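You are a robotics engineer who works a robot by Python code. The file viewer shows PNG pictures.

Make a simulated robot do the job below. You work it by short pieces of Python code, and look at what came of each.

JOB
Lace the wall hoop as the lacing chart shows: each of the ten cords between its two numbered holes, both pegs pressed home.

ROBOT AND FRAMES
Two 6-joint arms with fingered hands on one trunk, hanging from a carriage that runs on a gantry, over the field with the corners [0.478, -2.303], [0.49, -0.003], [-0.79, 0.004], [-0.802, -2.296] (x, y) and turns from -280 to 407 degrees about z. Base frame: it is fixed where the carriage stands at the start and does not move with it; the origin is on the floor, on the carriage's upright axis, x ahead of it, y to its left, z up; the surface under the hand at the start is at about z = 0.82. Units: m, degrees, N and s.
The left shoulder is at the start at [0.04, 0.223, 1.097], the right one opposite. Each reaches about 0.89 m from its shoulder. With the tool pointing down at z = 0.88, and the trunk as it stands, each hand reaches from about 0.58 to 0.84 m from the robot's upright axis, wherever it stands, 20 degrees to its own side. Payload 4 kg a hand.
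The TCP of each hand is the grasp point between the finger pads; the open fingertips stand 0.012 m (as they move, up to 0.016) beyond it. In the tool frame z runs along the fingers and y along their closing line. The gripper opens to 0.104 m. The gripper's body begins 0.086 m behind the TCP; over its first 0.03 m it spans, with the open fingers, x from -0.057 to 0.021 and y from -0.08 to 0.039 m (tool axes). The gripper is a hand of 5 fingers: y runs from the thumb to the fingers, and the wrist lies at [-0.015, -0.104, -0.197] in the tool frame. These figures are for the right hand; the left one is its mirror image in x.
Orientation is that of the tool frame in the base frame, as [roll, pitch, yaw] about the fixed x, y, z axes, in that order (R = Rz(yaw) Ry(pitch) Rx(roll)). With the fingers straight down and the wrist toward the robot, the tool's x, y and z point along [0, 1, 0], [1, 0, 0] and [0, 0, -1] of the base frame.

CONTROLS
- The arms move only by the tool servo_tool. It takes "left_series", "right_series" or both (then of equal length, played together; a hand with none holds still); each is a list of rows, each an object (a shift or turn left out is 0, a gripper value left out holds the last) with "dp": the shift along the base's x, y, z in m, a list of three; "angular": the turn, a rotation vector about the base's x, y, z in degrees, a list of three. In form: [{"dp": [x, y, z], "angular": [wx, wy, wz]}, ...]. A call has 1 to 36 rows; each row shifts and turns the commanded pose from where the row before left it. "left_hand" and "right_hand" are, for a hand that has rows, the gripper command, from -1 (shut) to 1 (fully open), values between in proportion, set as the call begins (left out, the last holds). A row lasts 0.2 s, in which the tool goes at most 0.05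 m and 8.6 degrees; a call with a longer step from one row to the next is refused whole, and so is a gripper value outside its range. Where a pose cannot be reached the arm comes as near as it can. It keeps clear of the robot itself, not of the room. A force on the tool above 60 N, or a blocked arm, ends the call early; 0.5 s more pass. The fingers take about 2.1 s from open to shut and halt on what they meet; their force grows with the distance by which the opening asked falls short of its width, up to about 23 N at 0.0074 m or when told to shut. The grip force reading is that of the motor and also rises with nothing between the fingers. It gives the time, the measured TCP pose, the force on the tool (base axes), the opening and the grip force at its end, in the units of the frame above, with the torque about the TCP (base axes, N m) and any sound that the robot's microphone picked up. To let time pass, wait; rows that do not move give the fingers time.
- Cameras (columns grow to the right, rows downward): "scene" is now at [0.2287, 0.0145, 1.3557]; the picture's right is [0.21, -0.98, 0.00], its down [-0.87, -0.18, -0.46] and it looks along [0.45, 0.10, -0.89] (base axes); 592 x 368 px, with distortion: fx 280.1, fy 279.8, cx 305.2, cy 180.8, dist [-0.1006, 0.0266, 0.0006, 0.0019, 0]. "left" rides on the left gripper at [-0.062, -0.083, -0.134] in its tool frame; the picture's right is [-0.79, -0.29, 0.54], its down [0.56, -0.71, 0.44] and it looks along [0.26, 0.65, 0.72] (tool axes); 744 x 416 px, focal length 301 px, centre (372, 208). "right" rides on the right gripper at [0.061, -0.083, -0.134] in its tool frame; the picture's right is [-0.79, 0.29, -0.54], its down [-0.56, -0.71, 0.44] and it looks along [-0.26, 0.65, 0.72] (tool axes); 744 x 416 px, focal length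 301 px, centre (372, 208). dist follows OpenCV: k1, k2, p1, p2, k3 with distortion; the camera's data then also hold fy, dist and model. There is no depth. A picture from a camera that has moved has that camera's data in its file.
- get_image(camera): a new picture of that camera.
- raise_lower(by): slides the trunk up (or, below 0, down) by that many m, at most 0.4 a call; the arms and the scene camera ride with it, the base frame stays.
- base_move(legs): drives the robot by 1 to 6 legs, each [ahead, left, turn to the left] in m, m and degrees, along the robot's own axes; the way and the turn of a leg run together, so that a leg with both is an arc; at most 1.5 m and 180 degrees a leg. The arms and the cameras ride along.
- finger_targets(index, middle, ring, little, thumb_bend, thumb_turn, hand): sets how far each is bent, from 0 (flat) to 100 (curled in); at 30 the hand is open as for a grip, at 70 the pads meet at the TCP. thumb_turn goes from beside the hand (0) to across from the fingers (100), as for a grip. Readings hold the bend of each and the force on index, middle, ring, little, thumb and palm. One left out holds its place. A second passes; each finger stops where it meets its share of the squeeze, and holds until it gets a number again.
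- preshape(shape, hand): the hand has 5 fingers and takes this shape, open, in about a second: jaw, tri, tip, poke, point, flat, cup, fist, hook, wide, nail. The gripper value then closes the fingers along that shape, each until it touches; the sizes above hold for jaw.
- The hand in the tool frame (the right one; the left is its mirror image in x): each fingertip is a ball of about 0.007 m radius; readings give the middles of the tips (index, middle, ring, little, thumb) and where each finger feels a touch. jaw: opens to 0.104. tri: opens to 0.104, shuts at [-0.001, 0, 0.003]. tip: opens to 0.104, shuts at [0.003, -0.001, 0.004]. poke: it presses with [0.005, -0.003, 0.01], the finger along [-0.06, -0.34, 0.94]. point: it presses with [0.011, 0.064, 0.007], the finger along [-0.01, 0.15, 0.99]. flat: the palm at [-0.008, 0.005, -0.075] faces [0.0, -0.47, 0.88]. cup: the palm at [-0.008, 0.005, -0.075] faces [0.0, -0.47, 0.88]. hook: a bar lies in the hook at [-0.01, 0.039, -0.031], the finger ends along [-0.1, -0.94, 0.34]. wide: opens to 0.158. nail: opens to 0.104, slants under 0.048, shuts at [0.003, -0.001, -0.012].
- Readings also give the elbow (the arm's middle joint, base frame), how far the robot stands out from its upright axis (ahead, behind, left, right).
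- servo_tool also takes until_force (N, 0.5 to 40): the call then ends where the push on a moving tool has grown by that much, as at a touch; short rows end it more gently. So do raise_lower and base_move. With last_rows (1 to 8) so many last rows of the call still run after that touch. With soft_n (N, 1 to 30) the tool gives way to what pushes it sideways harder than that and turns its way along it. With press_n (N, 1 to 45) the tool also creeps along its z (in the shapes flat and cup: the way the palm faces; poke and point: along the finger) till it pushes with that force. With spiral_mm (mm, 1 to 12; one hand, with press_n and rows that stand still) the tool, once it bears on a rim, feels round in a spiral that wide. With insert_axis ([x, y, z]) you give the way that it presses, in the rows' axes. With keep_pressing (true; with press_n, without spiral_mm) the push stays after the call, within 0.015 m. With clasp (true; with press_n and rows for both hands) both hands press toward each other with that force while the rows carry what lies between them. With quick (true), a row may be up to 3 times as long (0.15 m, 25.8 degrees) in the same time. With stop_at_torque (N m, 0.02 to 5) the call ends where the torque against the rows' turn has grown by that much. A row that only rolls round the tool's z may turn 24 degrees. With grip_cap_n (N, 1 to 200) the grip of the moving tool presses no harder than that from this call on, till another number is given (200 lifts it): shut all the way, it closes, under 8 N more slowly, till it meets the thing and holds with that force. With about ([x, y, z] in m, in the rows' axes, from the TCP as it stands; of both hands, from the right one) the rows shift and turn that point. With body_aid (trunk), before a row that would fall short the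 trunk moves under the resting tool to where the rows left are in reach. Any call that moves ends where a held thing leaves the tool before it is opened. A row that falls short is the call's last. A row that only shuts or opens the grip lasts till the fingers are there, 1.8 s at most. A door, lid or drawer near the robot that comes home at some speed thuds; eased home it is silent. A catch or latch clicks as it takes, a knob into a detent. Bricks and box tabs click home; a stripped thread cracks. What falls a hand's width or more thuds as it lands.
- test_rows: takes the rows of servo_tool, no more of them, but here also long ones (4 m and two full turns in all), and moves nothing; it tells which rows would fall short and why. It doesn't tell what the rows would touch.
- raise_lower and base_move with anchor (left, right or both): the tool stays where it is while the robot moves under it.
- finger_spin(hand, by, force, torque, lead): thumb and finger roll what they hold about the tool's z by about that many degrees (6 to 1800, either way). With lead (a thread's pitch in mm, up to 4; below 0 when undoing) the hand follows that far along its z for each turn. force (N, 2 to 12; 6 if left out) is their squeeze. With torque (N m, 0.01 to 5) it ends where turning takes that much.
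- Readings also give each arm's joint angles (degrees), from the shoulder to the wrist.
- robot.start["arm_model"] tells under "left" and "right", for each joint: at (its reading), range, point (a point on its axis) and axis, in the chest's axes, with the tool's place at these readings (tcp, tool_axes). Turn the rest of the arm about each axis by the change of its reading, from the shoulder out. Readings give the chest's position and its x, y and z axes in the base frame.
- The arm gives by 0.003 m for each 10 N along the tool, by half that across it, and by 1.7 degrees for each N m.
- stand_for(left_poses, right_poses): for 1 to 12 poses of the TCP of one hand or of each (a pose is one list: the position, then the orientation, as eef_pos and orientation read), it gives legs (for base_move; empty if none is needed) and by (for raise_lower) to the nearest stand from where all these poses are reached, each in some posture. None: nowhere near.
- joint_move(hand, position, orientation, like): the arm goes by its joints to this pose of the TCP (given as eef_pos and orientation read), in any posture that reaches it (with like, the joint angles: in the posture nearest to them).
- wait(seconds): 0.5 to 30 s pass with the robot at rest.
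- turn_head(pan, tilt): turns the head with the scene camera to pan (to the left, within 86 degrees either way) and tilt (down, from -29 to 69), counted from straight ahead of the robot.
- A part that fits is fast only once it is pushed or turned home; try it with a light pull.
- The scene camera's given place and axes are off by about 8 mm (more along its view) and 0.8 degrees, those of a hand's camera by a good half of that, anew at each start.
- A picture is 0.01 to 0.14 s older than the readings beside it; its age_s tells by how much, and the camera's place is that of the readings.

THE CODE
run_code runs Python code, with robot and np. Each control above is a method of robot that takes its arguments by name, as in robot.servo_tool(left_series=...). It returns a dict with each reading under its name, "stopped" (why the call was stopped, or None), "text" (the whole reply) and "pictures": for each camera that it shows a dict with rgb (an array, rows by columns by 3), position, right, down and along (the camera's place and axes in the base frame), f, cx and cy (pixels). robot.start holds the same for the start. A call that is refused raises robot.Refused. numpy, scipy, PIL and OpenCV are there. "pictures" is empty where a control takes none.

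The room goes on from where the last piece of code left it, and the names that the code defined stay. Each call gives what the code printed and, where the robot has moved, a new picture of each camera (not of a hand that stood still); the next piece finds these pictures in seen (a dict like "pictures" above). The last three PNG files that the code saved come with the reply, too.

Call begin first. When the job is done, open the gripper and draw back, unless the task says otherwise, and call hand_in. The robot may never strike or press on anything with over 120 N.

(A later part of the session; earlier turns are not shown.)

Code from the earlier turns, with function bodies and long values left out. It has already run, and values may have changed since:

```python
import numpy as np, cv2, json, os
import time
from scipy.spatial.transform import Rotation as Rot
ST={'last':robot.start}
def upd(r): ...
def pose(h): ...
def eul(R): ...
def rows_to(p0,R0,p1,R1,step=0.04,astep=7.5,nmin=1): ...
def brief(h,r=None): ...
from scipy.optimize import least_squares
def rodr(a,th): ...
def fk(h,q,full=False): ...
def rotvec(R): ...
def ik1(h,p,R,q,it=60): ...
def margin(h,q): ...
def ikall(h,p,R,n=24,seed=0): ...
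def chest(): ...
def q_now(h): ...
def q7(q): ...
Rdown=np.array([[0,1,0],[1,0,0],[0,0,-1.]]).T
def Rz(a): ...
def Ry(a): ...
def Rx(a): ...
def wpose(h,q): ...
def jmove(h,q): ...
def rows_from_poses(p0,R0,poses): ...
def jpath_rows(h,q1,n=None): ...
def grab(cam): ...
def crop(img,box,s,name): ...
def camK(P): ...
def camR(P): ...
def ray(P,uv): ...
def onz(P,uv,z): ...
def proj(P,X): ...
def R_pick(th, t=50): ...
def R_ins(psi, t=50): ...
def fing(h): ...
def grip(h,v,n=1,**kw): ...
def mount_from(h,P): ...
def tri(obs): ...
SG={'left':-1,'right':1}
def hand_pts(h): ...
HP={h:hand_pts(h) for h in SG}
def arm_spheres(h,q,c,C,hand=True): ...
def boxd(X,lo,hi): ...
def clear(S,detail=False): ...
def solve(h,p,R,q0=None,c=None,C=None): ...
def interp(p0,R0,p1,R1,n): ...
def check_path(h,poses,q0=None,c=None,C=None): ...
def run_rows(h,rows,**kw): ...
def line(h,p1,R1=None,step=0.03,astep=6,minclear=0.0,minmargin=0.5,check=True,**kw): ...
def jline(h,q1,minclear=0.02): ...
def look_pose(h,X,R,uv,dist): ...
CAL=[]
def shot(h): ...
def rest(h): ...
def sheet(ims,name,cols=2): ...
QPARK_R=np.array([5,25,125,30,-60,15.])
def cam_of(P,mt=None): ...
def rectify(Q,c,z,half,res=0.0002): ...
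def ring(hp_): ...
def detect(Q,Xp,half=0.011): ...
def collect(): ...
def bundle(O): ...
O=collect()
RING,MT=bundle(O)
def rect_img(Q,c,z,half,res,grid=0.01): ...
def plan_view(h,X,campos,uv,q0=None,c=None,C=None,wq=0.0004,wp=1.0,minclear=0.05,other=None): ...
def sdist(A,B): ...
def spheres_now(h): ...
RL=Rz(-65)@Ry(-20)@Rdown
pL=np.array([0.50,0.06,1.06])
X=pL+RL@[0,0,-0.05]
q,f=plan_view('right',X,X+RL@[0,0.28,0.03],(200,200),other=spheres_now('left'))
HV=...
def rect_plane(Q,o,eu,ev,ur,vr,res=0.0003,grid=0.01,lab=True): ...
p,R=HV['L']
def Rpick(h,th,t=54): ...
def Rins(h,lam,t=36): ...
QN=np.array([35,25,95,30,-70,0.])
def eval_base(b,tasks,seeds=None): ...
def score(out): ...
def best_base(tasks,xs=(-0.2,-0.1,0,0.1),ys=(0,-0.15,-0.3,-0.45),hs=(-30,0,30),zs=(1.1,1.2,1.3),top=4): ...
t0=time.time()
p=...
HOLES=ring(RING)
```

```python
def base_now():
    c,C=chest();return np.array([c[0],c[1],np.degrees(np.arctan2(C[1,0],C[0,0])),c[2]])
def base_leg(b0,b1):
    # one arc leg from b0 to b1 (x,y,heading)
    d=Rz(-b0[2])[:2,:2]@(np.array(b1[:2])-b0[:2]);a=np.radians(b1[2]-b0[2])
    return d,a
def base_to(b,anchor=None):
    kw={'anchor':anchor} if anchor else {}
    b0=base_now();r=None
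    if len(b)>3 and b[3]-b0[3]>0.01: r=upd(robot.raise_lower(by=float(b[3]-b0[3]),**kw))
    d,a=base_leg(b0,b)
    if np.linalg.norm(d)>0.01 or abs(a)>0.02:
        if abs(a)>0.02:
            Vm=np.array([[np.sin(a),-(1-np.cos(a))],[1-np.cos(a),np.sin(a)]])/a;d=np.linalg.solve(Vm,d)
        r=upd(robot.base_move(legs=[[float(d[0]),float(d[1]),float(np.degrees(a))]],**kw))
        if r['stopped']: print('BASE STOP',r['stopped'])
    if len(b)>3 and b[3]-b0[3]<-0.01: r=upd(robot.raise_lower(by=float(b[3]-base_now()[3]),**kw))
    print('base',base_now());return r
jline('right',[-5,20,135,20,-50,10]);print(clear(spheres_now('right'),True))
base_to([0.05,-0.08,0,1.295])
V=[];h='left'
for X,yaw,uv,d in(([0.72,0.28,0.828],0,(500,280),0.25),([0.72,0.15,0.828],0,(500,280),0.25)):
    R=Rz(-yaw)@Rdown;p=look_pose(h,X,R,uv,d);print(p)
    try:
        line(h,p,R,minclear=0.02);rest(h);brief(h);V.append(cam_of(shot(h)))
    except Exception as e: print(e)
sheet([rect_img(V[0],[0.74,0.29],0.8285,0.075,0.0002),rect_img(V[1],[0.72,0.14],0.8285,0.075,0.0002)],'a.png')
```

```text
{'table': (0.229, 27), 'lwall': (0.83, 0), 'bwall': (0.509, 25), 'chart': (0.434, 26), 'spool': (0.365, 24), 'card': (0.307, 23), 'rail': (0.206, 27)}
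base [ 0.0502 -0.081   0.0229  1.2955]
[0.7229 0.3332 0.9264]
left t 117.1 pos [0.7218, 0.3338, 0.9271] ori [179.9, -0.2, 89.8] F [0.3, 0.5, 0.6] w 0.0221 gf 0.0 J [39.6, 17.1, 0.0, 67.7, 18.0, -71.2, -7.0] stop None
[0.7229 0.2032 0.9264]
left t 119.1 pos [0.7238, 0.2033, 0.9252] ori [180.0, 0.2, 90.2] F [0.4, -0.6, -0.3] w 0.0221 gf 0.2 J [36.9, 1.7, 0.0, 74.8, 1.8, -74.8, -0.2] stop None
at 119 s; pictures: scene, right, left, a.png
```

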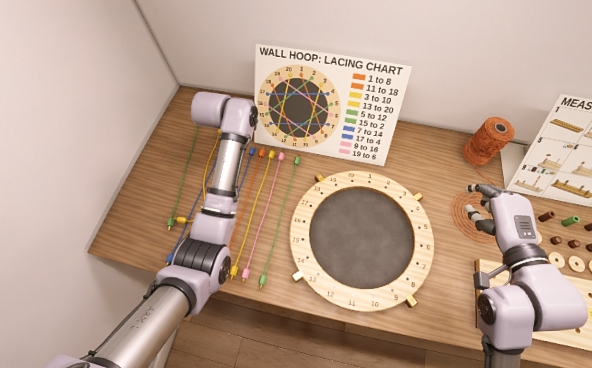

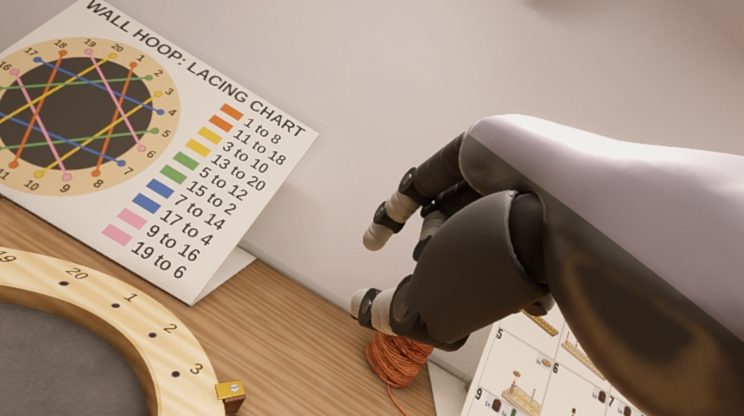

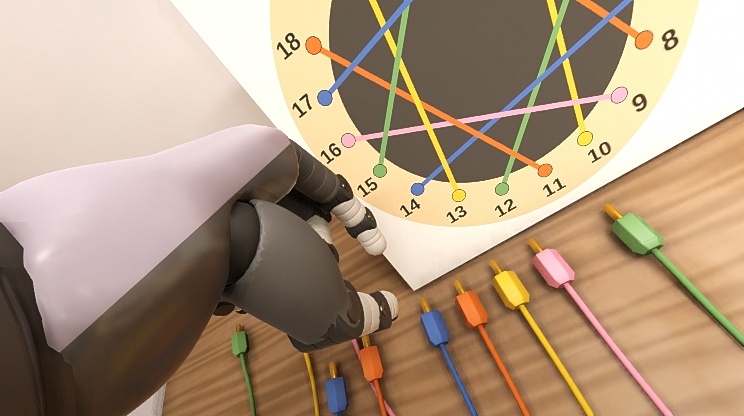

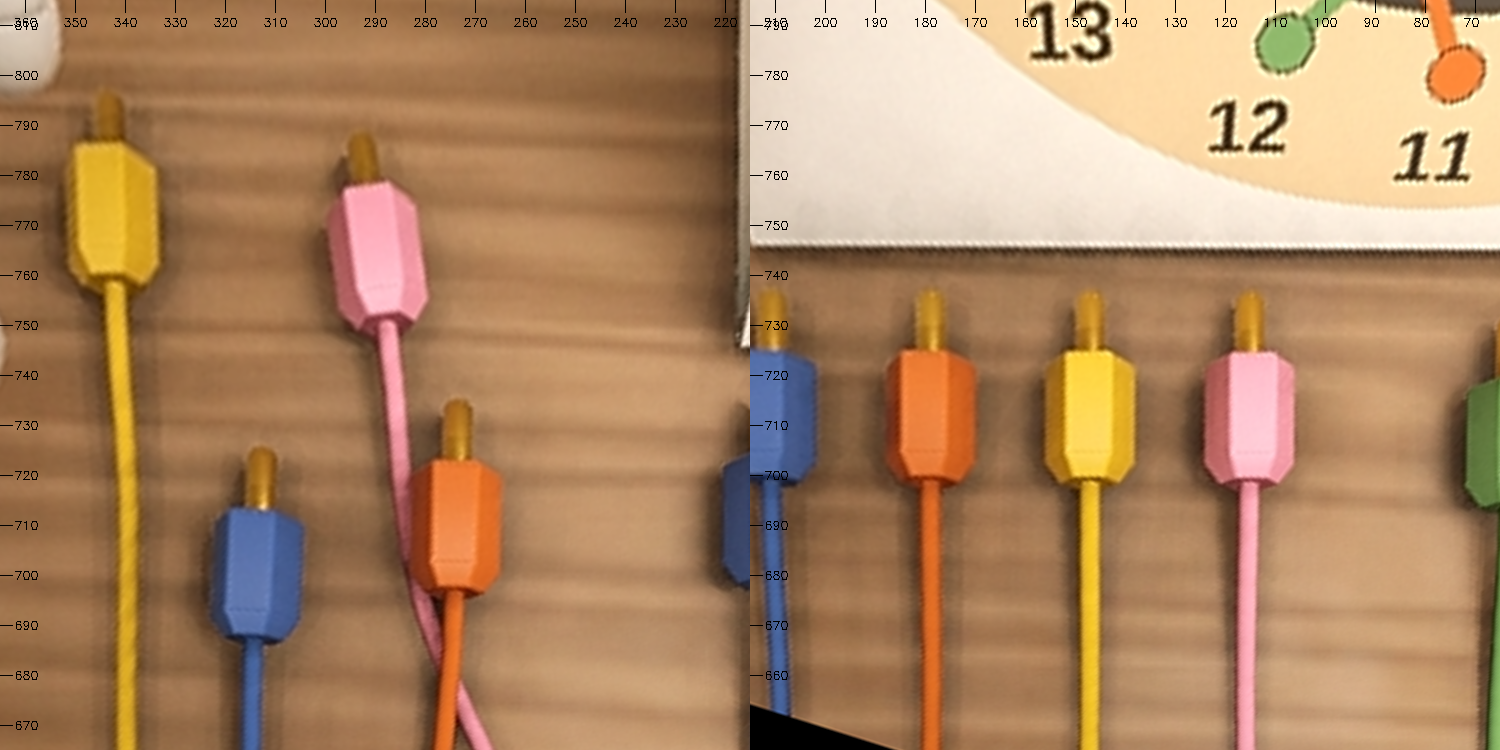

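```python
PD=dict(R=0.009,L=0.020,Lt=0.024,Rt=0.0056,r=0.0028,Lp=0.014)
def peg_frame(d,roll,up=(0,0,1)):
    d=np.array(d,float);d/=np.linalg.norm(d);u=np.array(up,float)
    if abs(u@d)>0.9: u=np.array([1.,0,0])
    a=np.cross(u,d);a/=np.linalg.norm(a);b=np.cross(d,a)
    return np.array([a,b,d]).T@Rz(roll)
def peg_pts(o,M,pd=PD):
    an=np.arange(6)*np.pi/3;hx=np.c_[np.cos(an),np.sin(an)]
    B=np.r_[np.c_[hx*(pd['R']-0.0008),np.zeros(6)],np.c_[hx*pd['R'],np.full(6,-0.0008)],np.c_[hx*pd['R'],np.full(6,-pd['L'])],np.c_[hx*pd['Rt'],np.full(6,-pd['Lt'])]]
    an=np.arange(16)*np.pi/8;cc=np.c_[np.cos(an),np.sin(an)]
    Pn=np.r_[np.c_[cc*pd['r'],np.zeros(16)],np.c_[cc*pd['r'],np.full(16,pd['Lp']-0.002)],np.c_[cc*pd['r']*0.55,np.full(16,pd['Lp'])]]
    return B@M.T+o,Pn@M.T+o
def labim(Q):
    if 'lab' not in Q:
        L=cv2.cvtColor(Q['rgb'].astype(np.float32)/255,cv2.COLOR_RGB2LAB);L[...,0]*=0.5;Q['lab']=cv2.GaussianBlur(L,(0,0),0.6)
    return Q['lab']
def samp(L,uv):
    uv=uv.astype(np.float32);return cv2.remap(L,uv[...,0]-0.5,uv[...,1]-0.5,cv2.INTER_LINEAR,borderMode=cv2.BORDER_REPLICATE)
def hull_idx(uv): return cv2.convexHull(uv.astype(np.float32),returnPoints=False).ravel()
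def inside(poly,pt): return cv2.pointPolygonTest(poly.astype(np.float32),(float(pt[0]),float(pt[1])),True)
def contour_samples(Q,o,M,pd,mask=None,step=1.5):
    B,Pn=peg_pts(o,M,pd);ub,up=proj(Q,B),proj(Q,Pn);hb,hp2=hull_idx(ub),hull_idx(up)
    cd=proj(Q,np.array([o-M[:,2]*pd['Lt'],o-M[:,2]*(pd['Lt']+0.012)]));sc=Q['f']/np.linalg.norm(o-Q['position'])
    out=[]
    for part,(u,hh,oth) in enumerate(((ub,hb,up[hp2]),(up,hp2,ub[hb]))):
        cen=u[hh].mean(0)
        for i,j in zip(hh,np.roll(hh,-1)):
            e=u[j]-u[i];l=np.linalg.norm(e)
            if l<0.4: continue
            n=np.array([e[1],-e[0]])/l
            if n@(u[i]-cen)<0:n=-n
            m=max(1,int(l/step))
            for t in (np.arange(m)+0.5)/m:
                x=u[i]+e*t
                if inside(oth,x)>-1.5: continue
                if not(4<x[0]<Q['rgb'].shape[1]-4 and 4<x[1]<Q['rgb'].shape[0]-4): continue
                if part==0:
                    w=cd[1]-cd[0];s=np.clip((x-cd[0])@w/(w@w+1e-9),0,1)
                    if np.linalg.norm(x-cd[0]-s*w)<0.002*sc+1.5: continue
                if mask is not None and mask[int(x[1]),int(x[0])]: continue
                out.append((part,i,j,t,x[0],x[1],n[0],n[1]))
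    return np.array(out)
def fit_peg(Qs,fn,x0,sig,masks=None,rng=(5,3,2,1.5),verbose=False):
    # fn(x)->(o,M,pd)
    x0=np.array(x0,float);x=x0.copy();sig=np.array(sig,float)
    for rg in rng:
        T=[]
        for k,Q in enumerate(Qs):
            S=contour_samples(Q,*fn(x),mask=None if masks is None else masks[k])
            if len(S)==0: continue
            ts=np.arange(-rg-0.75,rg+0.76,0.25)
            prof=samp(labim(Q),S[:,None,4:6]+ts[None,:,None]*S[:,None,6:8])
            g=np.linalg.norm(prof[:,6:]-prof[:,:-6],axis=2);tt=ts[3:-3]
            j=(g*np.exp(-0.5*(tt/(1.2*rg))**2)).argmax(1);gm=g[np.arange(len(S)),j]
            T.append((Q,S,S[:,4:6]+tt[j][:,None]*S[:,6:8],np.clip(gm/12,0,1)))
        def res(x):
            B,Pn=peg_pts(*fn(x));out=[]
            for Q,S,tg,w in T:
                u=proj(Q,np.r_[B,Pn]);off=(S[:,0]*len(B)).astype(int)
                pt=u[S[:,1].astype(int)+off]*(1-S[:,3:4])+u[S[:,2].astype(int)+off]*S[:,3:4]
                out.append(w*((pt-tg)*S[:,6:8]).sum(1)/0.5)
            return np.r_[np.concatenate(out),(x-x0)/sig]
        s=least_squares(res,x,loss='cauchy' if rg<3 else 'soft_l1',x_scale=sig);x=s.x
    e=np.abs(s.fun[:-len(x)])*0.5
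    return x,dict(n=len(e),med=round(float(np.median(e)),2),inl=round(float((e<0.7).mean()),2),sd=np.sqrt(np.diag(np.linalg.inv(s.jac.T@s.jac)))*2)
def overlay(Q,o,M,pd=PD,half=45,s=5,extra=None):
    c=proj(Q,o-M[:,2]*0.005)[0];A=np.array([[s,0,-(c[0]-half)*s+ (s-1)/2],[0,s,-(c[1]-half)*s+(s-1)/2]])
    im=cv2.warpAffine(Q['rgb'],A,(2*half*s,2*half*s),flags=cv2.INTER_CUBIC)
    f=lambda u:np.round(((u-c+half)*s-0.5)*16).astype(np.int32)
    for X in peg_pts(o,M,pd):
        u=proj(Q,X);cv2.polylines(im,[f(u[hull_idx(u)])],True,(0,255,255),1,cv2.LINE_AA,4)
    if extra is not None:
        for u in proj(Q,extra): cv2.circle(im,tuple(f(u).tolist()),40,(255,0,0),-1,cv2.LINE_AA,4)
    return im
def dirv(th,el=0):
    th,el=np.radians([th,el]);return np.array([np.cos(th)*np.cos(el),np.sin(th)*np.cos(el),np.sin(el)])
def fn_dims(x):
    pd=dict(R=x[4],L=x[5],Lt=x[6],Rt=x[7],r=x[8],Lp=x[9]);return x[:3],peg_frame(dirv(x[3]),0),pd
ims=[]
for x0,Qs in(([0.7235,0.179,0.8285,0],V),([0.7235,0.147,0.8285,0],V[1:]),([0.7235,0.115,0.8285,0],V[1:]),([0.7215,0.2735,0.8285,0],V[:1])):
    x,info=fit_peg(Qs,fn_dims,x0+list(PD.values()),[0.003,0.003,0.003 if len(Qs)>1 else 1e-5,5]+[0.002]*6);print(x,info['n'],info['med'],info['inl'])
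    ims.append(overlay(Qs[-1],*fn_dims(x),half=40,s=4))
sheet(ims,'a.png',4)
```

```text
[0.7225 0.1789 0.8275 0.0225 0.0089 0.0201 0.0239 0.006  0.0028 0.0141] 184 0.03 1.0
[0.7222 0.1469 0.8285 0.0253 0.0089 0.0163 0.021  0.0099 0.0027 0.014 ] 84 0.04 0.99
[ 0.722   0.115   0.8285 -0.1073  0.009   0.0193  0.0221  0.0076  0.0027  0.014 ] 91 0.03 0.95
[ 0.7203  0.2736  0.8285 -1.      0.0089  0.0198  0.0236  0.0062  0.0028  0.0142] 84 0.04 0.99
at 119 s; pictures: a.png
```

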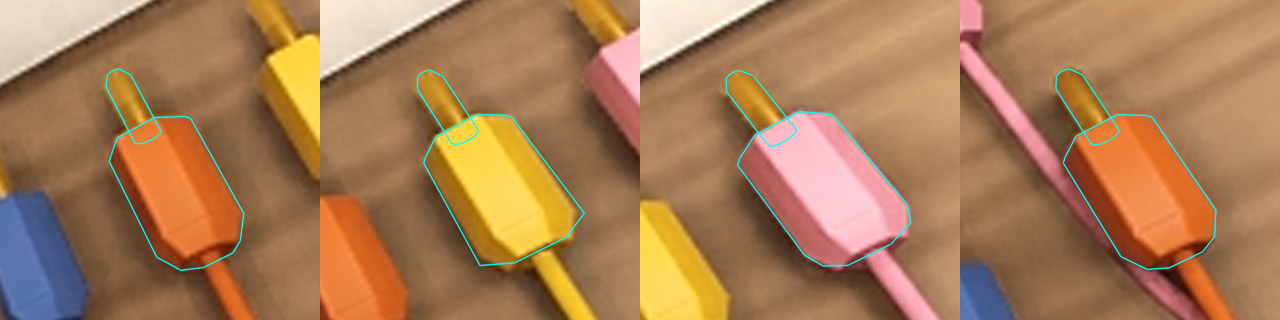

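```python
PD=dict(R=0.0089,L=0.020,Lt=0.024,Rt=0.006,r=0.0028,Lp=0.014);ZA=0.8278
def fn_table(x): return np.array([x[0],x[1],ZA]),peg_frame(dirv(x[2]),0),PD
def fit_table(Qs,x0):
    x,info=fit_peg(Qs,fn_table,x0,[0.003,0.003,8]);print('peg',x,info['n'],info['med'],info['inl']);return x
xA=fit_table(V[:1],[0.7203,0.2736,-1])
line('left',[0.66,0.26,0.98])
for tt in(92,85,80):
    r=upd(robot.finger_targets(thumb_turn=tt,hand='left'));fing('left')
print(r['text'])
R=Rpick('left',xA[2]);p=np.array([0.70,0.2736,0.89])
q,e=solve('left',p,R,np.array([30,20,70,70,-60,-120.]));print(q,e,clear(arm_spheres('left',q,*chest()),True))
jline('left',q,0.01);brief('left')
```

```text
peg [ 0.7207  0.2736 -1.0423] 84 0.02 1.0
fingers w 0.0242 bend [61.0, 93.0, 95.0, 96.0, 61.0, 93.0] tips [[-0.0067, 0.0176, 0.0037], [0.0105, -0.0046, -0.0477], [0.0261, -0.0064, -0.0548], [0.0412, -0.01, -0.0619], [-0.0113, -0.0211, 0.0029]] ff [0.0, 0.1, 0.1, 0.0, 0.1, 0.0]
fingers w 0.0259 bend [61.0, 93.0, 95.0, 96.0, 61.0, 86.0] tips [[-0.0067, 0.0176, 0.0037], [0.0105, -0.0046, -0.0477], [0.0261, -0.0064, -0.0548], [0.0412, -0.01, -0.0619], [-0.0199, -0.0212, 0.0015]] ff [0.0, 0.0, 0.0, 0.1, 0.0, 0.1]
fingers w 0.0291 bend [61.0, 93.0, 95.0, 96.0, 61.0, 81.0] tips [[-0.0067, 0.0176, 0.0037], [0.0105, -0.0046, -0.0477], [0.0261, -0.0064, -0.0548], [0.0412, -0.01, -0.0619], [-0.0256, -0.0224, 0.0021]] ff [0.0, 0.0, 0.0, 0.0, 0.0, 0.0]
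t: 122.9
left_eef_pos: [0.6605, 0.2604, 0.9798]
left_orientation: [180.0, 0.2, 90.2]
left_contact_force: [0.0, -0.1, -0.1]
left_mean force: [0.14, 0.02, -0.14]
left_moment: [0.01, 0.03, 0.03]
left_grip_width: 0.0291
left_gripper_force: 0.1
left_shape: fingers
left_bend: [61.0, 93.0, 95.0, 96.0, 61.0, 81.0]
left_finger forces: [0.0, 0.0, 0.0, 0.0, 0.0, 0.0]
left_fingertips: [[-0.0067, 0.0176, 0.0037], [0.0105, -0.0046, -0.0477], [0.0261, -0.0064, -0.0548], [0.0412, -0.01, -0.0619], [-0.0256, -0.0224, 0.0021]]
left_joint angles: [30.5, 11.7, 0.0, 95.6, 11.7, -89.0, 1.4]
left_elbow: [0.2894, 0.2112, 1.0218]
right_eef_pos: [0.56, -0.349, 1.0561]
right_orientation: [139.9, -5.7, 102.4]
right_contact_force: [-0.2, -0.3, -0.1]
right_mean force: [0.03, 0.15, 0.49]
right_moment: [-0.03, 0.04, -0.02]
right_grip_width: 0.0208
right_gripper_force: 0.0
right_shape: tip
right_bend: [61.0, 93.0, 95.0, 96.0, 62.0, 100.0]
right_finger forces: [0.1, 0.0, 0.0, 0.1, 0.1, 0.0]
right_fingertips: [[0.0069, 0.0179, 0.004], [-0.0101, -0.0037, -0.0462], [-0.0257, -0.0076, -0.055], [-0.0422, -0.0097, -0.0619], [0.0006, -0.0196, 0.0027]]
right_joint angles: [-5.3, 20.3, 0.0, 135.1, 20.1, -49.6, 10.2]
right_elbow: [0.0917, -0.4239, 0.972]
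trunk travel left (down, up): [-0.548, 0.252]
robot x, y, heading: [0.0538, -0.085, 0.1]
stands out: [0.654, 0.094, 0.403, 0.409]
chest position: [0.0504, -0.0811, 1.2955]
chest axes: [[1.0, 0.0003, 0.0], [-0.0003, 1.0, 0.0], [0.0, 0.0, 1.0]]
head pan, tilt: [11.9, 62.6]
[  23.3914   26.6468   77.733    74.1062  -62.7034 -123.2475] 1.1125713367606993e-07 {'table': (0.072, 26), 'lwall': (0.128, 15), 'bwall': (0.236, 23), 'chart': (0.095, 25), 'spool': (0.686, 26), 'card': (0.78, 26), 'rail': (0.728, 1)}
left t 129.8 pos [0.7002, 0.2734, 0.8889] ori [-179.6, -53.7, -1.4] F [0.0, 0.4, 0.2] w 0.0291 gf 0.0 J [23.3, 26.6, 0.0, 77.9, 73.8, -62.9, -123.0] stop None
at 130 s; pictures: scene, left
```

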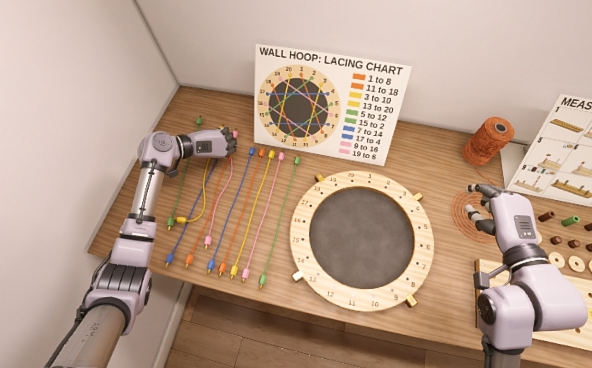

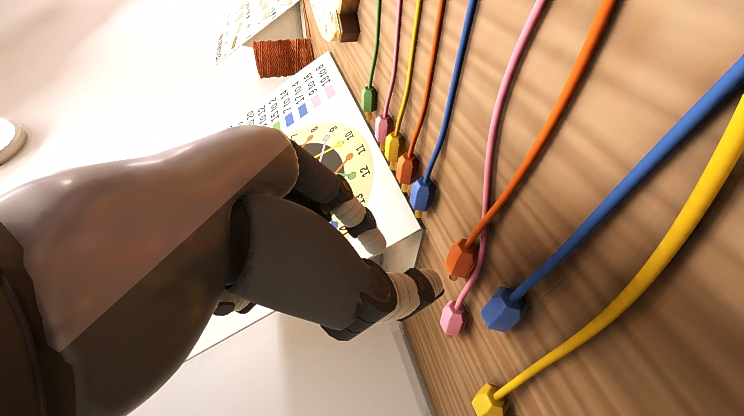

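```python
def ft(h,**kw):
    r=upd(robot.finger_targets(hand=h,**kw));return r
def tips(h): 
    t=np.array(ST['last'][h+'_fingertips']);return t[0],t[4]
def tp(h):
    r=ST['last'];print(r[h+'_bend'],tips(h),'w',r[h+'_grip_width'],'ff',r[h+'_finger forces'],'gf',r[h+'_gripper_force'])
ft('left',thumb_turn=100);tp('left')
for tt in(96,95,94):
    ft('left',thumb_turn=tt);tp('left')
ft('left',index=65,thumb_bend=65);tp('left')
ft('left',index=61,thumb_bend=62);tp('left')
```

```text
[61.0, 93.0, 95.0, 96.0, 61.0, 100.0] (array([-0.0067,  0.0176,  0.0037]), array([ 0.    , -0.0196,  0.0031])) w 0.0233 ff [0.0, 0.0, 0.0, 0.0, 0.0, 0.0] gf 0.0
[61.0, 93.0, 95.0, 96.0, 61.0, 98.0] (array([-0.0067,  0.0176,  0.0037]), array([-0.005 , -0.0198,  0.0027])) w 0.0229 ff [0.0, 0.0, 0.0, 0.0, 0.0, 0.1] gf 0.0
[61.0, 93.0, 95.0, 96.0, 61.0, 96.0] (array([-0.0067,  0.0176,  0.0037]), array([-0.0074, -0.0209,  0.0028])) w 0.0235 ff [0.0, 0.0, 0.0, 0.1, 0.1, 0.0] gf 0.1
[61.0, 93.0, 95.0, 96.0, 61.0, 96.0] (array([-0.0067,  0.0176,  0.0037]), array([-0.0071, -0.0203,  0.0029])) w 0.0236 ff [0.0, 0.0, 0.0, 0.0, 0.1, 0.0] gf 0.0
[64.0, 93.0, 95.0, 96.0, 64.0, 96.0] (array([-0.0066,  0.0137,  0.0039]), array([-0.0077, -0.0155,  0.0032])) w 0.0148 ff [0.0, 0.0, 0.1, 0.0, 0.1, 0.0] gf 0.1
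[61.0, 93.0, 95.0, 96.0, 62.0, 96.0] (array([-0.0064,  0.0196,  0.0038]), array([-0.0077, -0.0191,  0.004 ])) w 0.0233 ff [0.0, 0.0, 0.0, 0.0, 0.1, 0.1] gf 0.0
at 135 s; pictures: scene, left
```

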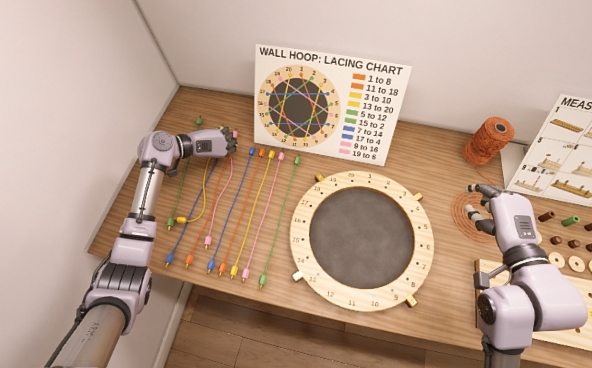

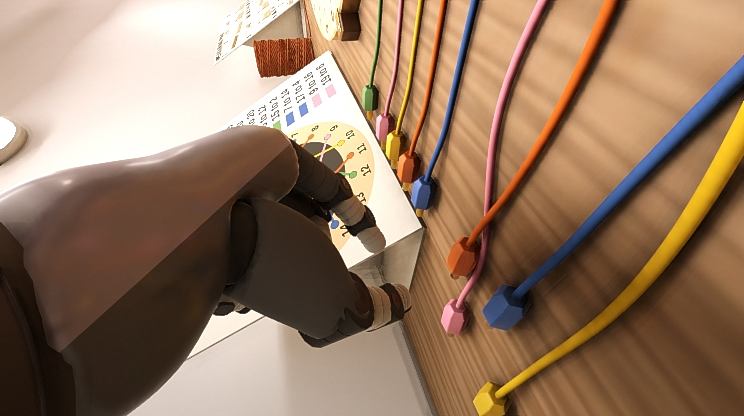

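```python
PT={'left':np.array([-0.007,-0.0003,0.0037]),'right':np.array([0.007,-0.0003,0.0037])}
def pick_pose(h,x,t=54,s=-0.011,dz=0.0):
    R=Rpick(h,x[2],t);g=np.array([x[0],x[1],ZA+dz])+dirv(x[2])*s
    return g-R@PT[h],R
p,R=pick_pose('left',xA,dz=0.022)
line('left',p,R,step=0.015);rest('left');brief('left');print(p)
Q=cam_of(shot('left'))
x,info=fit_peg([Q],fn_table,xA,[0.002,0.002,1]);print(x,info)
sheet([overlay(Q,*fn_table(xA),half=60,s=4,extra=[Q['tp']+Q['tR']@t for t in tips('left')]),overlay(Q,*fn_table(x),half=60,s=4)],'a.png')
```

```text
left t 136.8 pos [0.7107, 0.2733, 0.8554] ori [179.7, -54.4, -0.8] F [-0.1, -0.1, 0.9] w 0.0233 gf 0.1 J [26.4, 24.4, 0.0, 68.2, 75.6, -61.2, -131.1] stop None
[0.7108 0.2735 0.8576]
[ 0.7177  0.2737 -1.9774] {'n': 69, 'med': 0.22, 'inl': 0.94, 'sd': array([0.0006, 0.0003, 1.121 ])}
at 137 s; pictures: scene, left, a.png
```

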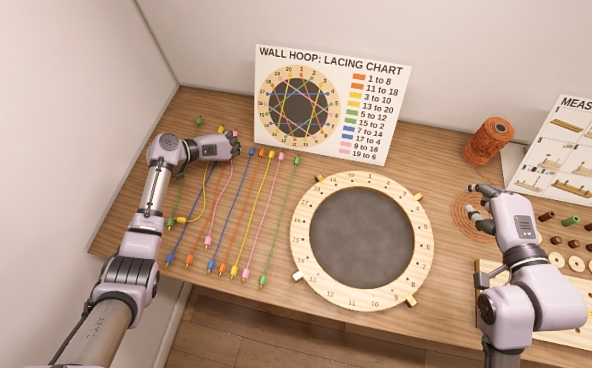

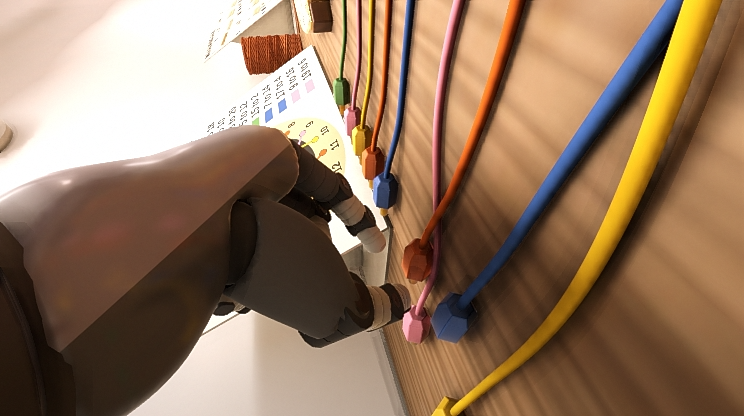

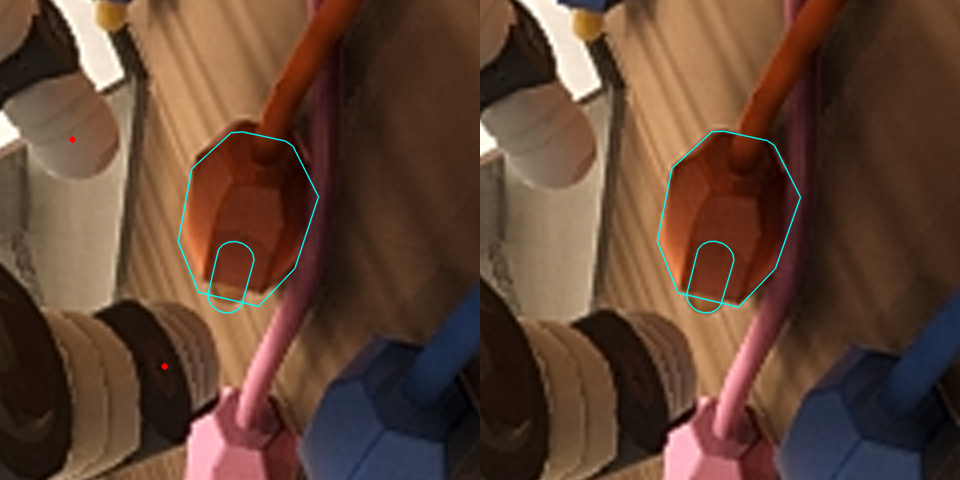

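```python
NOM={}
for h in SG:
    L=[P for P in CAL if P['h']==h]
    NOM[h]=(np.mean([P['tR'].T@(P['position']-P['tp']) for P in L],0),Rot.from_matrix([P['tR'].T@camR(P) for P in L]).mean().as_matrix())
    print(h,NOM[h][0],np.std([P['tR'].T@(P['position']-P['tp']) for P in L],0),np.degrees(np.std([rotvec(P['tR'].T@camR(P)@NOM[h][1].T) for P in L],0)))
def ortho(M): u,_,v=np.linalg.svd(M);return u@v
def tool_from_cam(P):
    R=ortho(camR(P))@NOM[P['h']][1].T;return np.array(P['position'])-R@NOM[P['h']][0],R
CAL0=CAL;CAL=[]
for P in CAL0:
    P2=dict(P);P2['tp'],P2['tR']=tool_from_cam(P);CAL.append(P2)
rg,mt=bundle(O);CAL=CAL0
for P in CAL0[:14]:
    c,C=P['chest'];p,R=fk(P['h'],P['q']);print(P['h'],(c+C@p-P['tp'])*1000,(tool_from_cam(P)[0]-P['tp'])*1000)
```

```text
left [-0.0619 -0.0829 -0.1333] [0.0008 0.0009 0.001 ] [0.0891 0.0758 0.0915]
right [ 0.0615 -0.0831 -0.135 ] [0.0008 0.0006 0.0007] [0.0987 0.104  0.1077]
rms px 0.1040586816813305 med 0.03977917432887068 ring [ 0.5118 -0.1629  0.8429  0.1603 -0.0081] -0.46564886695337054
mount [-0.0016 -0.0006 -0.0038 -0.0032 -0.0093 -0.0079  0.0024 -0.0006  0.0035  0.0065 -0.0001  0.0072]
[[ 0.7978  0.348   0.6288  0.274  -0.9032  0.7781]
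 [-0.5074 -0.7102 -0.0298 -0.7707  0.1989 -0.6016]
 [-0.0307 -0.2665  0.1697  0.0637 -0.2815 -1.1407]
 [-0.9557  0.0617 -0.2391  0.0224  1.6268 -0.3509]
 [-0.0712  1.6041 -0.7333 -0.0937 -0.1987  0.2785]
 [-0.5192 -0.4819 -0.2692 -0.2702  0.2617  0.373 ]
 [ 0.1541  0.0516 -0.4442  0.3623 -0.1225  0.4306]
 [ 0.0726  0.4766 -0.2143  0.3363  0.31    0.4437]
 [-0.4152  0.4672  0.8339  0.1583 -0.0066 -1.5052]
 [ 0.1689 -0.5991 -0.9247 -0.2231  0.3275 -0.2079]
 [-0.1927 -0.6681  1.1108 -0.6523 -0.289   0.6853]
 [ 0.6287  0.1894  0.5187  0.1078 -0.6735 -0.8248]
 [ 0.2455  0.3492 -0.6199  0.4319  0.0106  0.3431]
 [ 0.5338 -0.2814  0.5614 -0.46   -0.2488  0.5088]]
sd [0.6236 0.4975 1.0959 1.0419 3.21   0.8343 1.1849 2.0243 1.0464 0.9777 3.1604 0.9882 1.1156 1.9651 1.5077 1.384  3.33  ]
right [-1.5049  0.0099 -0.0168] [-1.2197 -1.0494 -0.9136]
right [-0.6758  2.1463  0.1199] [ 1.075   1.766  -0.1144]
right [-0.8047 -0.3852  0.6447] [ 0.303  -0.5165 -0.1587]
right [-1.1697  0.9182  0.0333] [ 0.3091  0.1294 -0.5633]
right [-0.0168  0.9865  0.3491] [ 0.3329 -0.6557  1.3692]
right [-0.8442 -0.9137  0.6798] [ 0.4234 -0.4725  0.2622]
left [-0.8483 -0.2478 -0.1202] [-0.7005 -0.0209  0.3055]
left [ 0.483  -0.3304  0.1448] [ 0.2326 -1.0826 -0.6062]
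left [ 0.6892 -0.7902  0.6497] [ 0.7924 -0.9895 -1.4204]
left [ 0.7524 -0.286   1.0086] [0.0951 1.2565 1.8108]
left [ 1.278  -0.0591  0.2568] [ 0.8737  1.3097 -0.9855]
left [-1.2009 -1.0051 -0.2989] [-1.9617 -0.505  -0.4964]
left [-0.4479 -0.5811 -0.3808] [-0.6701  0.1134  0.7972]
left [ 0.2943 -0.602   0.5468] [-0.5165  0.3199  0.0755]
at 137 s; pictures: none, as the robot has not moved
```

```python
def fuse(P):
    p1,R1=P['tp'],P['tR'];p2,R2=tool_from_cam(P);c,C=P['chest'];p3,R3=fk(P['h'],P['q']);p3=c+C@p3+FKB[P['h']]
    Q=dict(P);Q['tp']=(p1+p2+0.7*p3)/2.7;Q['tR']=Rot.from_matrix([R1,R2]).mean().as_matrix();return Q
FKB={'left':np.array([-0.0002,0.0004,-0.0002]),'right':np.array([0.0008,-0.0004,-0.0003])}
CAL=[fuse(P) for P in CAL0]
import io,contextlib
with contextlib.redirect_stdout(io.StringIO()): RING,MT=bundle(O)
print(RING);HOLES=ring(RING)
EST={}
def look(h):
    Q=cam_of(fuse(shot(h)));EST[h]=(ST['last']['t'],Q['tp'],Q['tR']);return Q
def pose_f(h):
    if h not in EST or EST[h][0]!=ST['last']['t']: look(h)
    return EST[h][1],EST[h][2]
def fine(h,p1,R1=None,step=0.006,astep=3,pad=0,**kw):
    p0,R0=pose_f(h);R1=R0 if R1 is None else R1
    return run_rows(h,rows_to(p0,R0,p1,R1,step,astep)+[{'dp':[0,0,0]}]*pad,**kw)
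Q=look('left');print(Q['tp'])
p,R=pick_pose('left',xA,dz=0.001)
r=fine('left',p+[0,0,0.012],R,pad=1);Q=look('left');print(Q['tp']-p)
r=fine('left',p,R,step=0.002,until_force=2.5);brief('left');tp('left')
Q=look('left');print(Q['tp']-p)
sheet([overlay(Q,*fn_table(xA),half=60,s=5,extra=[Q['tp']+Q['tR']@t for t in tips('left')])],'a.png',1)
```

```text
[ 0.512  -0.1628  0.843   0.1601 -0.0064]
[0.7104 0.2729 0.8564]
[0.0004 0.0009 0.0127]
left t 139.4 pos [0.7099, 0.275, 0.836] ori [-179.7, -53.8, -1.3] F [0.2, -0.4, 0.3] w 0.0233 gf 0.6 J [27.5, 23.6, 0.0, 63.7, 75.8, -60.7, -134.6] stop None
[61.0, 93.0, 95.0, 96.0, 62.0, 96.0] (array([-0.0064,  0.0196,  0.0038]), array([-0.0072, -0.019 ,  0.003 ])) w 0.0233 ff [0.0, 0.0, 0.0, 0.0, 1.5, 0.0] gf 0.6
[-0.0008  0.0018  0.0002]
at 140 s; pictures: scene, left, a.png
```

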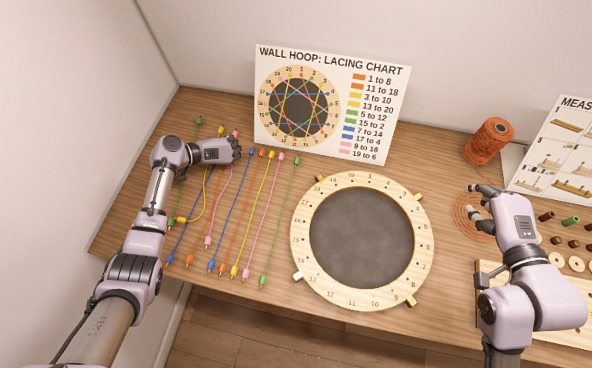

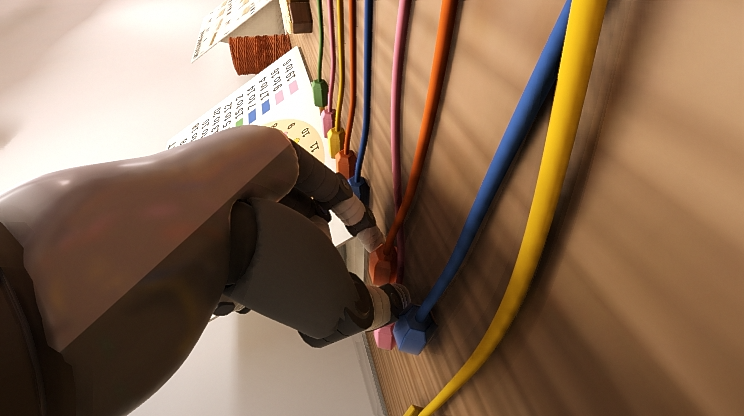

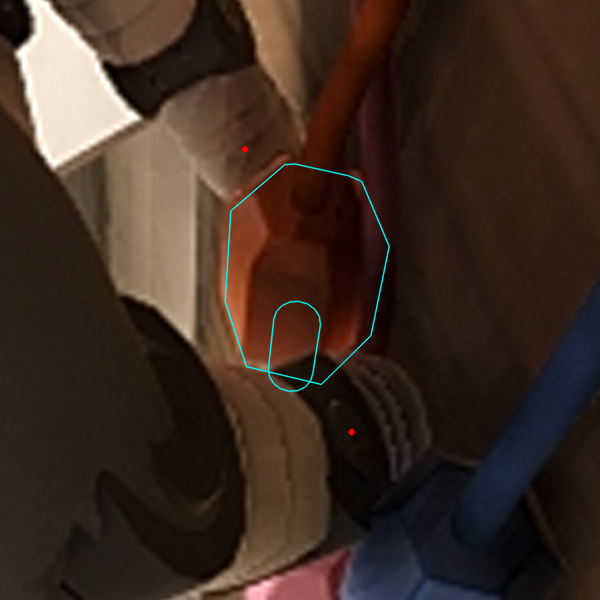

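```python
r=ft('left',index=73,thumb_bend=73);tp('left');brief('left');print([l for l in r['text'].split('\n') if 'touch' in l or 'sound' in l])
Q1=look('left')
p,R=pose_f('left')
r=fine('left',p+[0,0,0.03],step=0.006,pad=2);tp('left');brief('left')
Q2=look('left')
def peg_nom(h,Q,t=54,s=-0.011):
    t=np.radians(t);d=np.array([-SG[h]*np.cos(t),0,np.sin(t)]);i,th=tips(h)
    o=(i+th)/2-d*s;M=np.array([[0,1,0.],np.cross(d,[0,1,0.]),d]).T
    return Q['tp']+Q['tR']@o,Q['tR']@M
sheet([overlay(Q,*peg_nom('left',Q),half=50,s=6,extra=[Q['tp']+Q['tR']@t for t in tips('left')]) for Q in(Q1,Q2)],'a.png')
print(r['text'])
```

```text
[66.0, 93.0, 95.0, 96.0, 68.0, 97.0] (array([-0.0067,  0.0129,  0.004 ]), array([-0.0073, -0.0145,  0.0053])) w 0.013 ff [7.6, 0.1, 0.0, 0.0, 7.7, 0.0] gf 8.0
left t 140.7 pos [0.7104, 0.2749, 0.8364] ori [-179.7, -53.8, -1.3] F [-1.1, -0.5, 1.9] w 0.013 gf 8.0 J [27.5, 23.5, 0.0, 63.7, 75.8, -60.7, -134.6] stop None
['left_touch: [[-0.0072, 0.0075, 0.0051], -, -, -, [-0.0079, -0.01, 0.0047]]']
[68.0, 93.0, 95.0, 96.0, 68.0, 95.0] (array([-0.0064,  0.0104,  0.0035]), array([-0.0094, -0.015 ,  0.0039])) w 0.0112 ff [6.7, 0.1, 0.0, 0.0, 6.4, 0.1] gf 6.5
left t 142.4 pos [0.7095, 0.2739, 0.8656] ori [-179.6, -54.1, -1.3] F [1.1, 1.0, 0.4] w 0.0112 gf 6.5 J [26.0, 24.7, 0.0, 70.6, 74.2, -61.8, -128.8] stop None
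t: 142.4
left_eef_pos: [0.7095, 0.2739, 0.8656]
left_orientation: [-179.6, -54.1, -1.3]
left_contact_force: [1.1, 1.0, 0.4]
left_mean force: [-0.25, -0.24, 0.02]
left_moment: [-0.02, 0.0, -0.02]
left_grip_width: 0.0112
left_gripper_force: 6.5
left_shape: fingers
left_bend: [68.0, 93.0, 95.0, 96.0, 68.0, 95.0]
left_finger forces: [6.7, 0.1, 0.0, 0.0, 6.4, 0.1]
left_fingertips: [[-0.0064, 0.0104, 0.0035], [0.0105, -0.0046, -0.0477], [0.0261, -0.0064, -0.0548], [0.0412, -0.01, -0.0619], [-0.0094, -0.015, 0.0039]]
left_touch: [[-0.0065, 0.0055, 0.0037], -, -, -, [-0.0099, -0.0093, 0.0054]]
left_joint angles: [26.0, 24.7, 0.0, 70.6, 74.2, -61.8, -128.8]
left_elbow: [0.2562, 0.2878, 1.0268]
right_eef_pos: [0.56, -0.3491, 1.0561]
right_orientation: [139.9, -5.7, 102.4]
right_contact_force: [0.5, -0.7, 0.1]
right_mean force: [-0.3, 0.19, 0.12]
right_moment: [0.03, 0.0, 0.0]
right_grip_width: 0.0208
right_gripper_force: 0.1
right_shape: tip
right_bend: [61.0, 93.0, 95.0, 96.0, 62.0, 100.0]
right_finger forces: [0.0, 0.0, 0.0, 0.0, 0.0, 0.1]
right_fingertips: [[0.0069, 0.0179, 0.004], [-0.0101, -0.0037, -0.0462], [-0.0257, -0.0076, -0.055], [-0.0422, -0.0097, -0.0619], [0.0006, -0.0196, 0.0027]]
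right_joint angles: [-5.3, 20.3, 0.0, 135.1, 20.1, -49.6, 10.2]
right_elbow: [0.0941, -0.4232, 0.9701]
left joints allow a turn about the tool's z of: [70.0, -210.0]
trunk travel left (down, up): [-0.548, 0.252]
robot x, y, heading: [0.0538, -0.085, 0.1]
stands out: [0.672, 0.094, 0.52, 0.409]
chest position: [0.0504, -0.0811, 1.2955]
chest axes: [[1.0, 0.0003, 0.0], [-0.0003, 1.0, 0.0], [0.0, 0.0, 1.0]]
head pan, tilt: [11.9, 62.6]
at 142 s; pictures: scene, left, a.png
```

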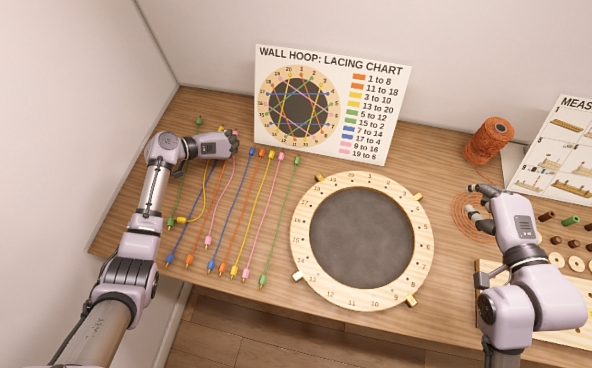

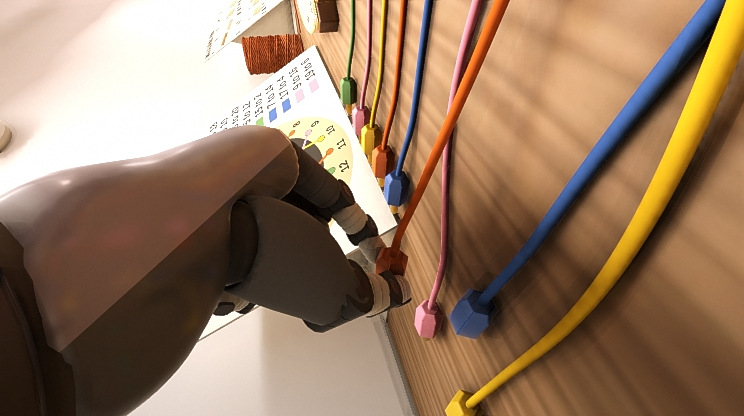

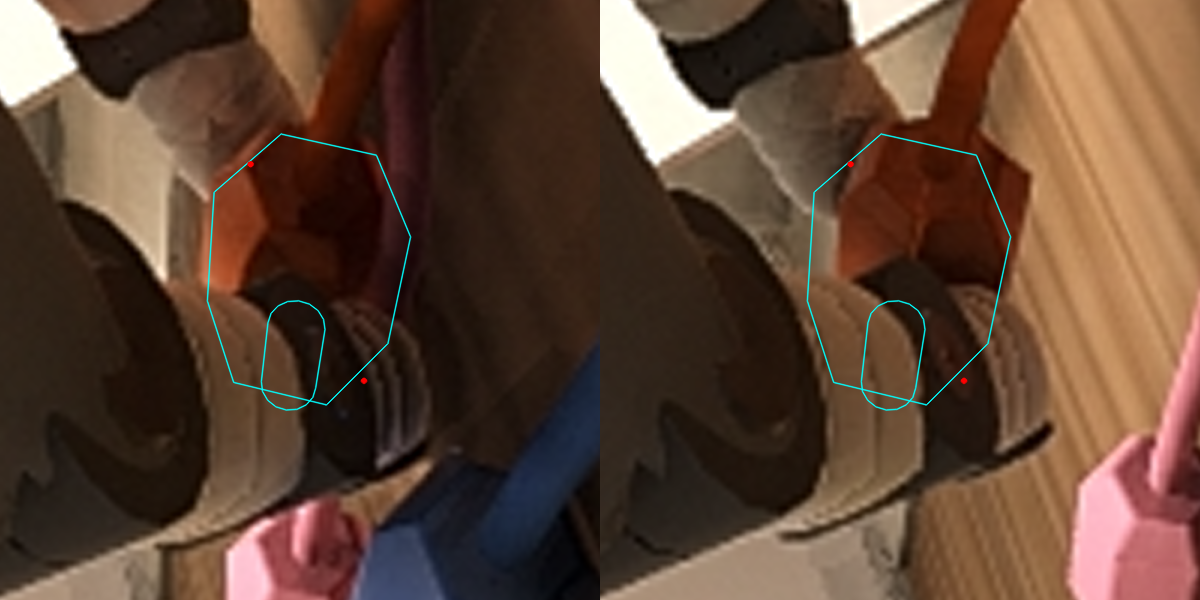

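```python
def Tpose(h,X,R): return (h,np.array(X)-R@PT[h],R)
t0=time.time()
for th in(0,30):
    print('hang',th)
    L=best_base([Tpose('left',[0.54,-0.12,1.31],Rpick('left',th,40)),Tpose('right',[0.51,-0.12,0.98],Rins('right',-100,25))],xs=(-0.2,-0.1,0),ys=(-0.1,-0.2,-0.3),hs=(-15,0,15),zs=(1.2,1.3,1.4),top=2)
for (a,la),(b,lb) in(((1,80),(8,-125)),((18,80),(11,-140)),((10,150),(3,-75)),((20,80),(13,-160)),((12,140),(5,-85)),((15,108),(2,-70)),((14,125),(7,-108)),((17,80),(4,-75)),((16,90),(9,-135)),((19,70),(6,-90))):
    print(a,b)
    best_base([Tpose('left',HOLES[a-1]+[0,0,0.015],Rins('left',la)),Tpose('right',HOLES[b-1]+[0,0,0.015],Rins('right',lb,25))],xs=(-0.25,-0.15,-0.05),ys=(-0.05,-0.17,-0.3),hs=(-15,0,15),zs=(1.15,1.3),top=1)
print(time.time()-t0)
```

```text
hang 0
2.1 (-0.2, -0.1, 0, 1.3) [[84, -19, 51, 22, -88, -76], [43, -21, 65, -8, -67, 27]] [np.float64(0.387), np.float64(0.232)]
1.9 (-0.2, -0.1, 0, 1.4) [[70, -21, 60, 18, -85, -81], [40, -19, 52, -7, -50, 28]] [np.float64(0.387), np.float64(0.248)]
hang 30
-1.1 (-0.2, -0.3, 15, 1.4) [[72, -24, 54, 5, -76, -68], [44, -22, 40, -28, -44, 55]] [np.float64(0.458), np.float64(0.248)]
-1.3 (-0.2, -0.3, 15, 1.3) [[86, -22, 44, 9, -79, -65], [45, -24, 56, -25, -60, 48]] [np.float64(0.457), np.float64(0.237)]
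1 8
0.8 (-0.05, -0.05, -15, 1.3) [[45, -7, 44, 24, -46, 10], [2, -22, 106, -11, -64, 21]] [np.float64(0.107), np.float64(0.126)]
18 11
-24.0 (-0.15, -0.05, -15, 1.3) [[47, 6, 40, 41, -51, -2], [-2, -47, 88, -54, -43, 48]] [np.float64(0.107), np.float64(0.133)]
10 3
-29.5 (-0.05, -0.3, 0, 1.3) [[-29, -52, 109, -59, -25, 66], [51, -18, 33, 15, -48, -3]] [np.float64(0.119), np.float64(0.126)]
20 13
-38.5 (-0.05, -0.17, 0, 1.3) [[57, -5, 23, 41, -48, -14], [-18, -62, 71, -119, -51, 126]] [np.float64(0.107), np.float64(0.127)]
12 5
4.5 (-0.15, -0.3, 0, 1.3) [[-6, -19, 107, -25, -51, 59], [47, -15, 40, 11, -48, 6]] [np.float64(0.118), np.float64(0.1)]
15 2
16.6 (-0.05, -0.3, 15, 1.3) [[13, 0, 95, 28, -66, 14], [45, -6, 46, 20, -54, 0]] [np.float64(0.107), np.float64(0.126)]
14 7
11.6 (-0.25, -0.3, 15, 1.3) [[35, -11, 57, 4, -44, 33], [28, -7, 70, -11, -55, 45]] [np.float64(0.107), np.float64(0.122)]
17 4
20.1 (-0.05, -0.17, 0, 1.3) [[26, 5, 77, 42, -70, -1], [36, -3, 64, 28, -68, -9]] [np.float64(0.107), np.float64(0.108)]
16 9
9.5 (-0.25, -0.05, 0, 1.15) [[57, -9, 47, 22, -61, 15], [28, -14, 98, -24, -83, 49]] [np.float64(0.107), np.float64(0.127)]
19 6
19.0 (-0.05, -0.05, -15, 1.3) [[37, 3, 60, 40, -62, -2], [27, -4, 78, 26, -73, -6]] [np.float64(0.107), np.float64(0.099)]
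7.700230121612549
at 142 s; pictures: none, as the robot has not moved
```

```python
t0=time.time()
res=[]
for bx in(-0.15,-0.05,0.03):
  for bz in(1.25,1.35):
    for yy in(-0.15,-0.08):
      b=(bx,-0.15,0,bz)
      oL=max(((score(o),n,o) for n,R in [(('p',th,t),Rpick('left',th,t)) for th in(-60,-40,-20,0) for t in(20,40,54)] for o in [eval_base(b,[Tpose('left',[0.53,yy,1.31],R)])]),key=lambda a:a[0])
      oR=max(((score(o),l,o) for l in(-40,-55,-70,-85) for o in [eval_base(b,[Tpose('right',[0.51,yy,0.98],Rins('right',l,25))])]),key=lambda a:a[0])
      print(b,yy,round(oL[0]),oL[1],np.round(oL[2][0][0]),round(oR[0]),oR[1],np.round(oR[2][0][0]))
```

```text
(-0.15, -0.15, 0, 1.25) -0.15 10 ('p', -40, 54) [  84.   -8.   61.   61. -105. -102.] 11 -40 [ 63. -12.  44.  35. -90. -26.]
(-0.15, -0.15, 0, 1.25) -0.08 10 ('p', -20, 54) [  75.   -5.   82.   50. -105.  -87.] 5 -40 [ 69. -18.  32.  32. -81. -25.]
(-0.15, -0.15, 0, 1.35) -0.15 10 ('p', -40, 54) [  70.   -9.   71.   59. -105. -106.] 10 -55 [ 50. -13.  51.  27. -77. -19.]
(-0.15, -0.15, 0, 1.35) -0.08 12 ('p', -20, 54) [  62.   -6.   90.   47. -103.  -92.] 4 -55 [ 53. -19.  42.  23. -69. -17.]
(-0.05, -0.15, 0, 1.25) -0.15 -1 ('p', -40, 54) [  71.  -10.   95.   66. -116.  -82.] 6 -40 [  42.  -17.   85.   29. -108.  -17.]
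(-0.05, -0.15, 0, 1.25) -0.08 -1 ('p', -40, 54) [  71.    1.   96.   78. -116.  -81.] -3 -40 [  43.  -26.   79.   21. -103.  -18.]
(-0.05, -0.15, 0, 1.35) -0.15 -1 ('p', -40, 54) [  57.  -12.  102.   60. -116.  -90.] 7 -40 [ 36. -16.  76.  28. -97. -26.]
(-0.05, -0.15, 0, 1.35) -0.08 1 ('p', -40, 54) [  56.    1.  104.   75. -114.  -88.] 0 -40 [ 38. -23.  70.  21. -91. -26.]
(0.03, -0.15, 0, 1.25) -0.15 -6 ('p', -60, 54) [  69.   -6.  101.   92. -121.  -77.] -4 -40 [  30.  -24.  105.   23. -119.  -18.]
(0.03, -0.15, 0, 1.25) -0.08 -1 ('p', -40, 54) [  66.    4.  115.   87. -116.  -65.] -12 -40 [  30.  -35.   98.   10. -113.  -22.]
(0.03, -0.15, 0, 1.35) -0.15 -8 ('p', -60, 54) [  55.   -8.  108.   86. -123.  -86.] 2 -40 [  22.  -21.   97.   23. -106.  -26.]
(0.03, -0.15, 0, 1.35) -0.08 0 ('p', -40, 54) [  50.    3.  123.   82. -115.  -74.] -8 -40 [  23.  -31.   91.   12. -100.  -28.]
at 142 s; pictures: none, as the robot has not moved
```

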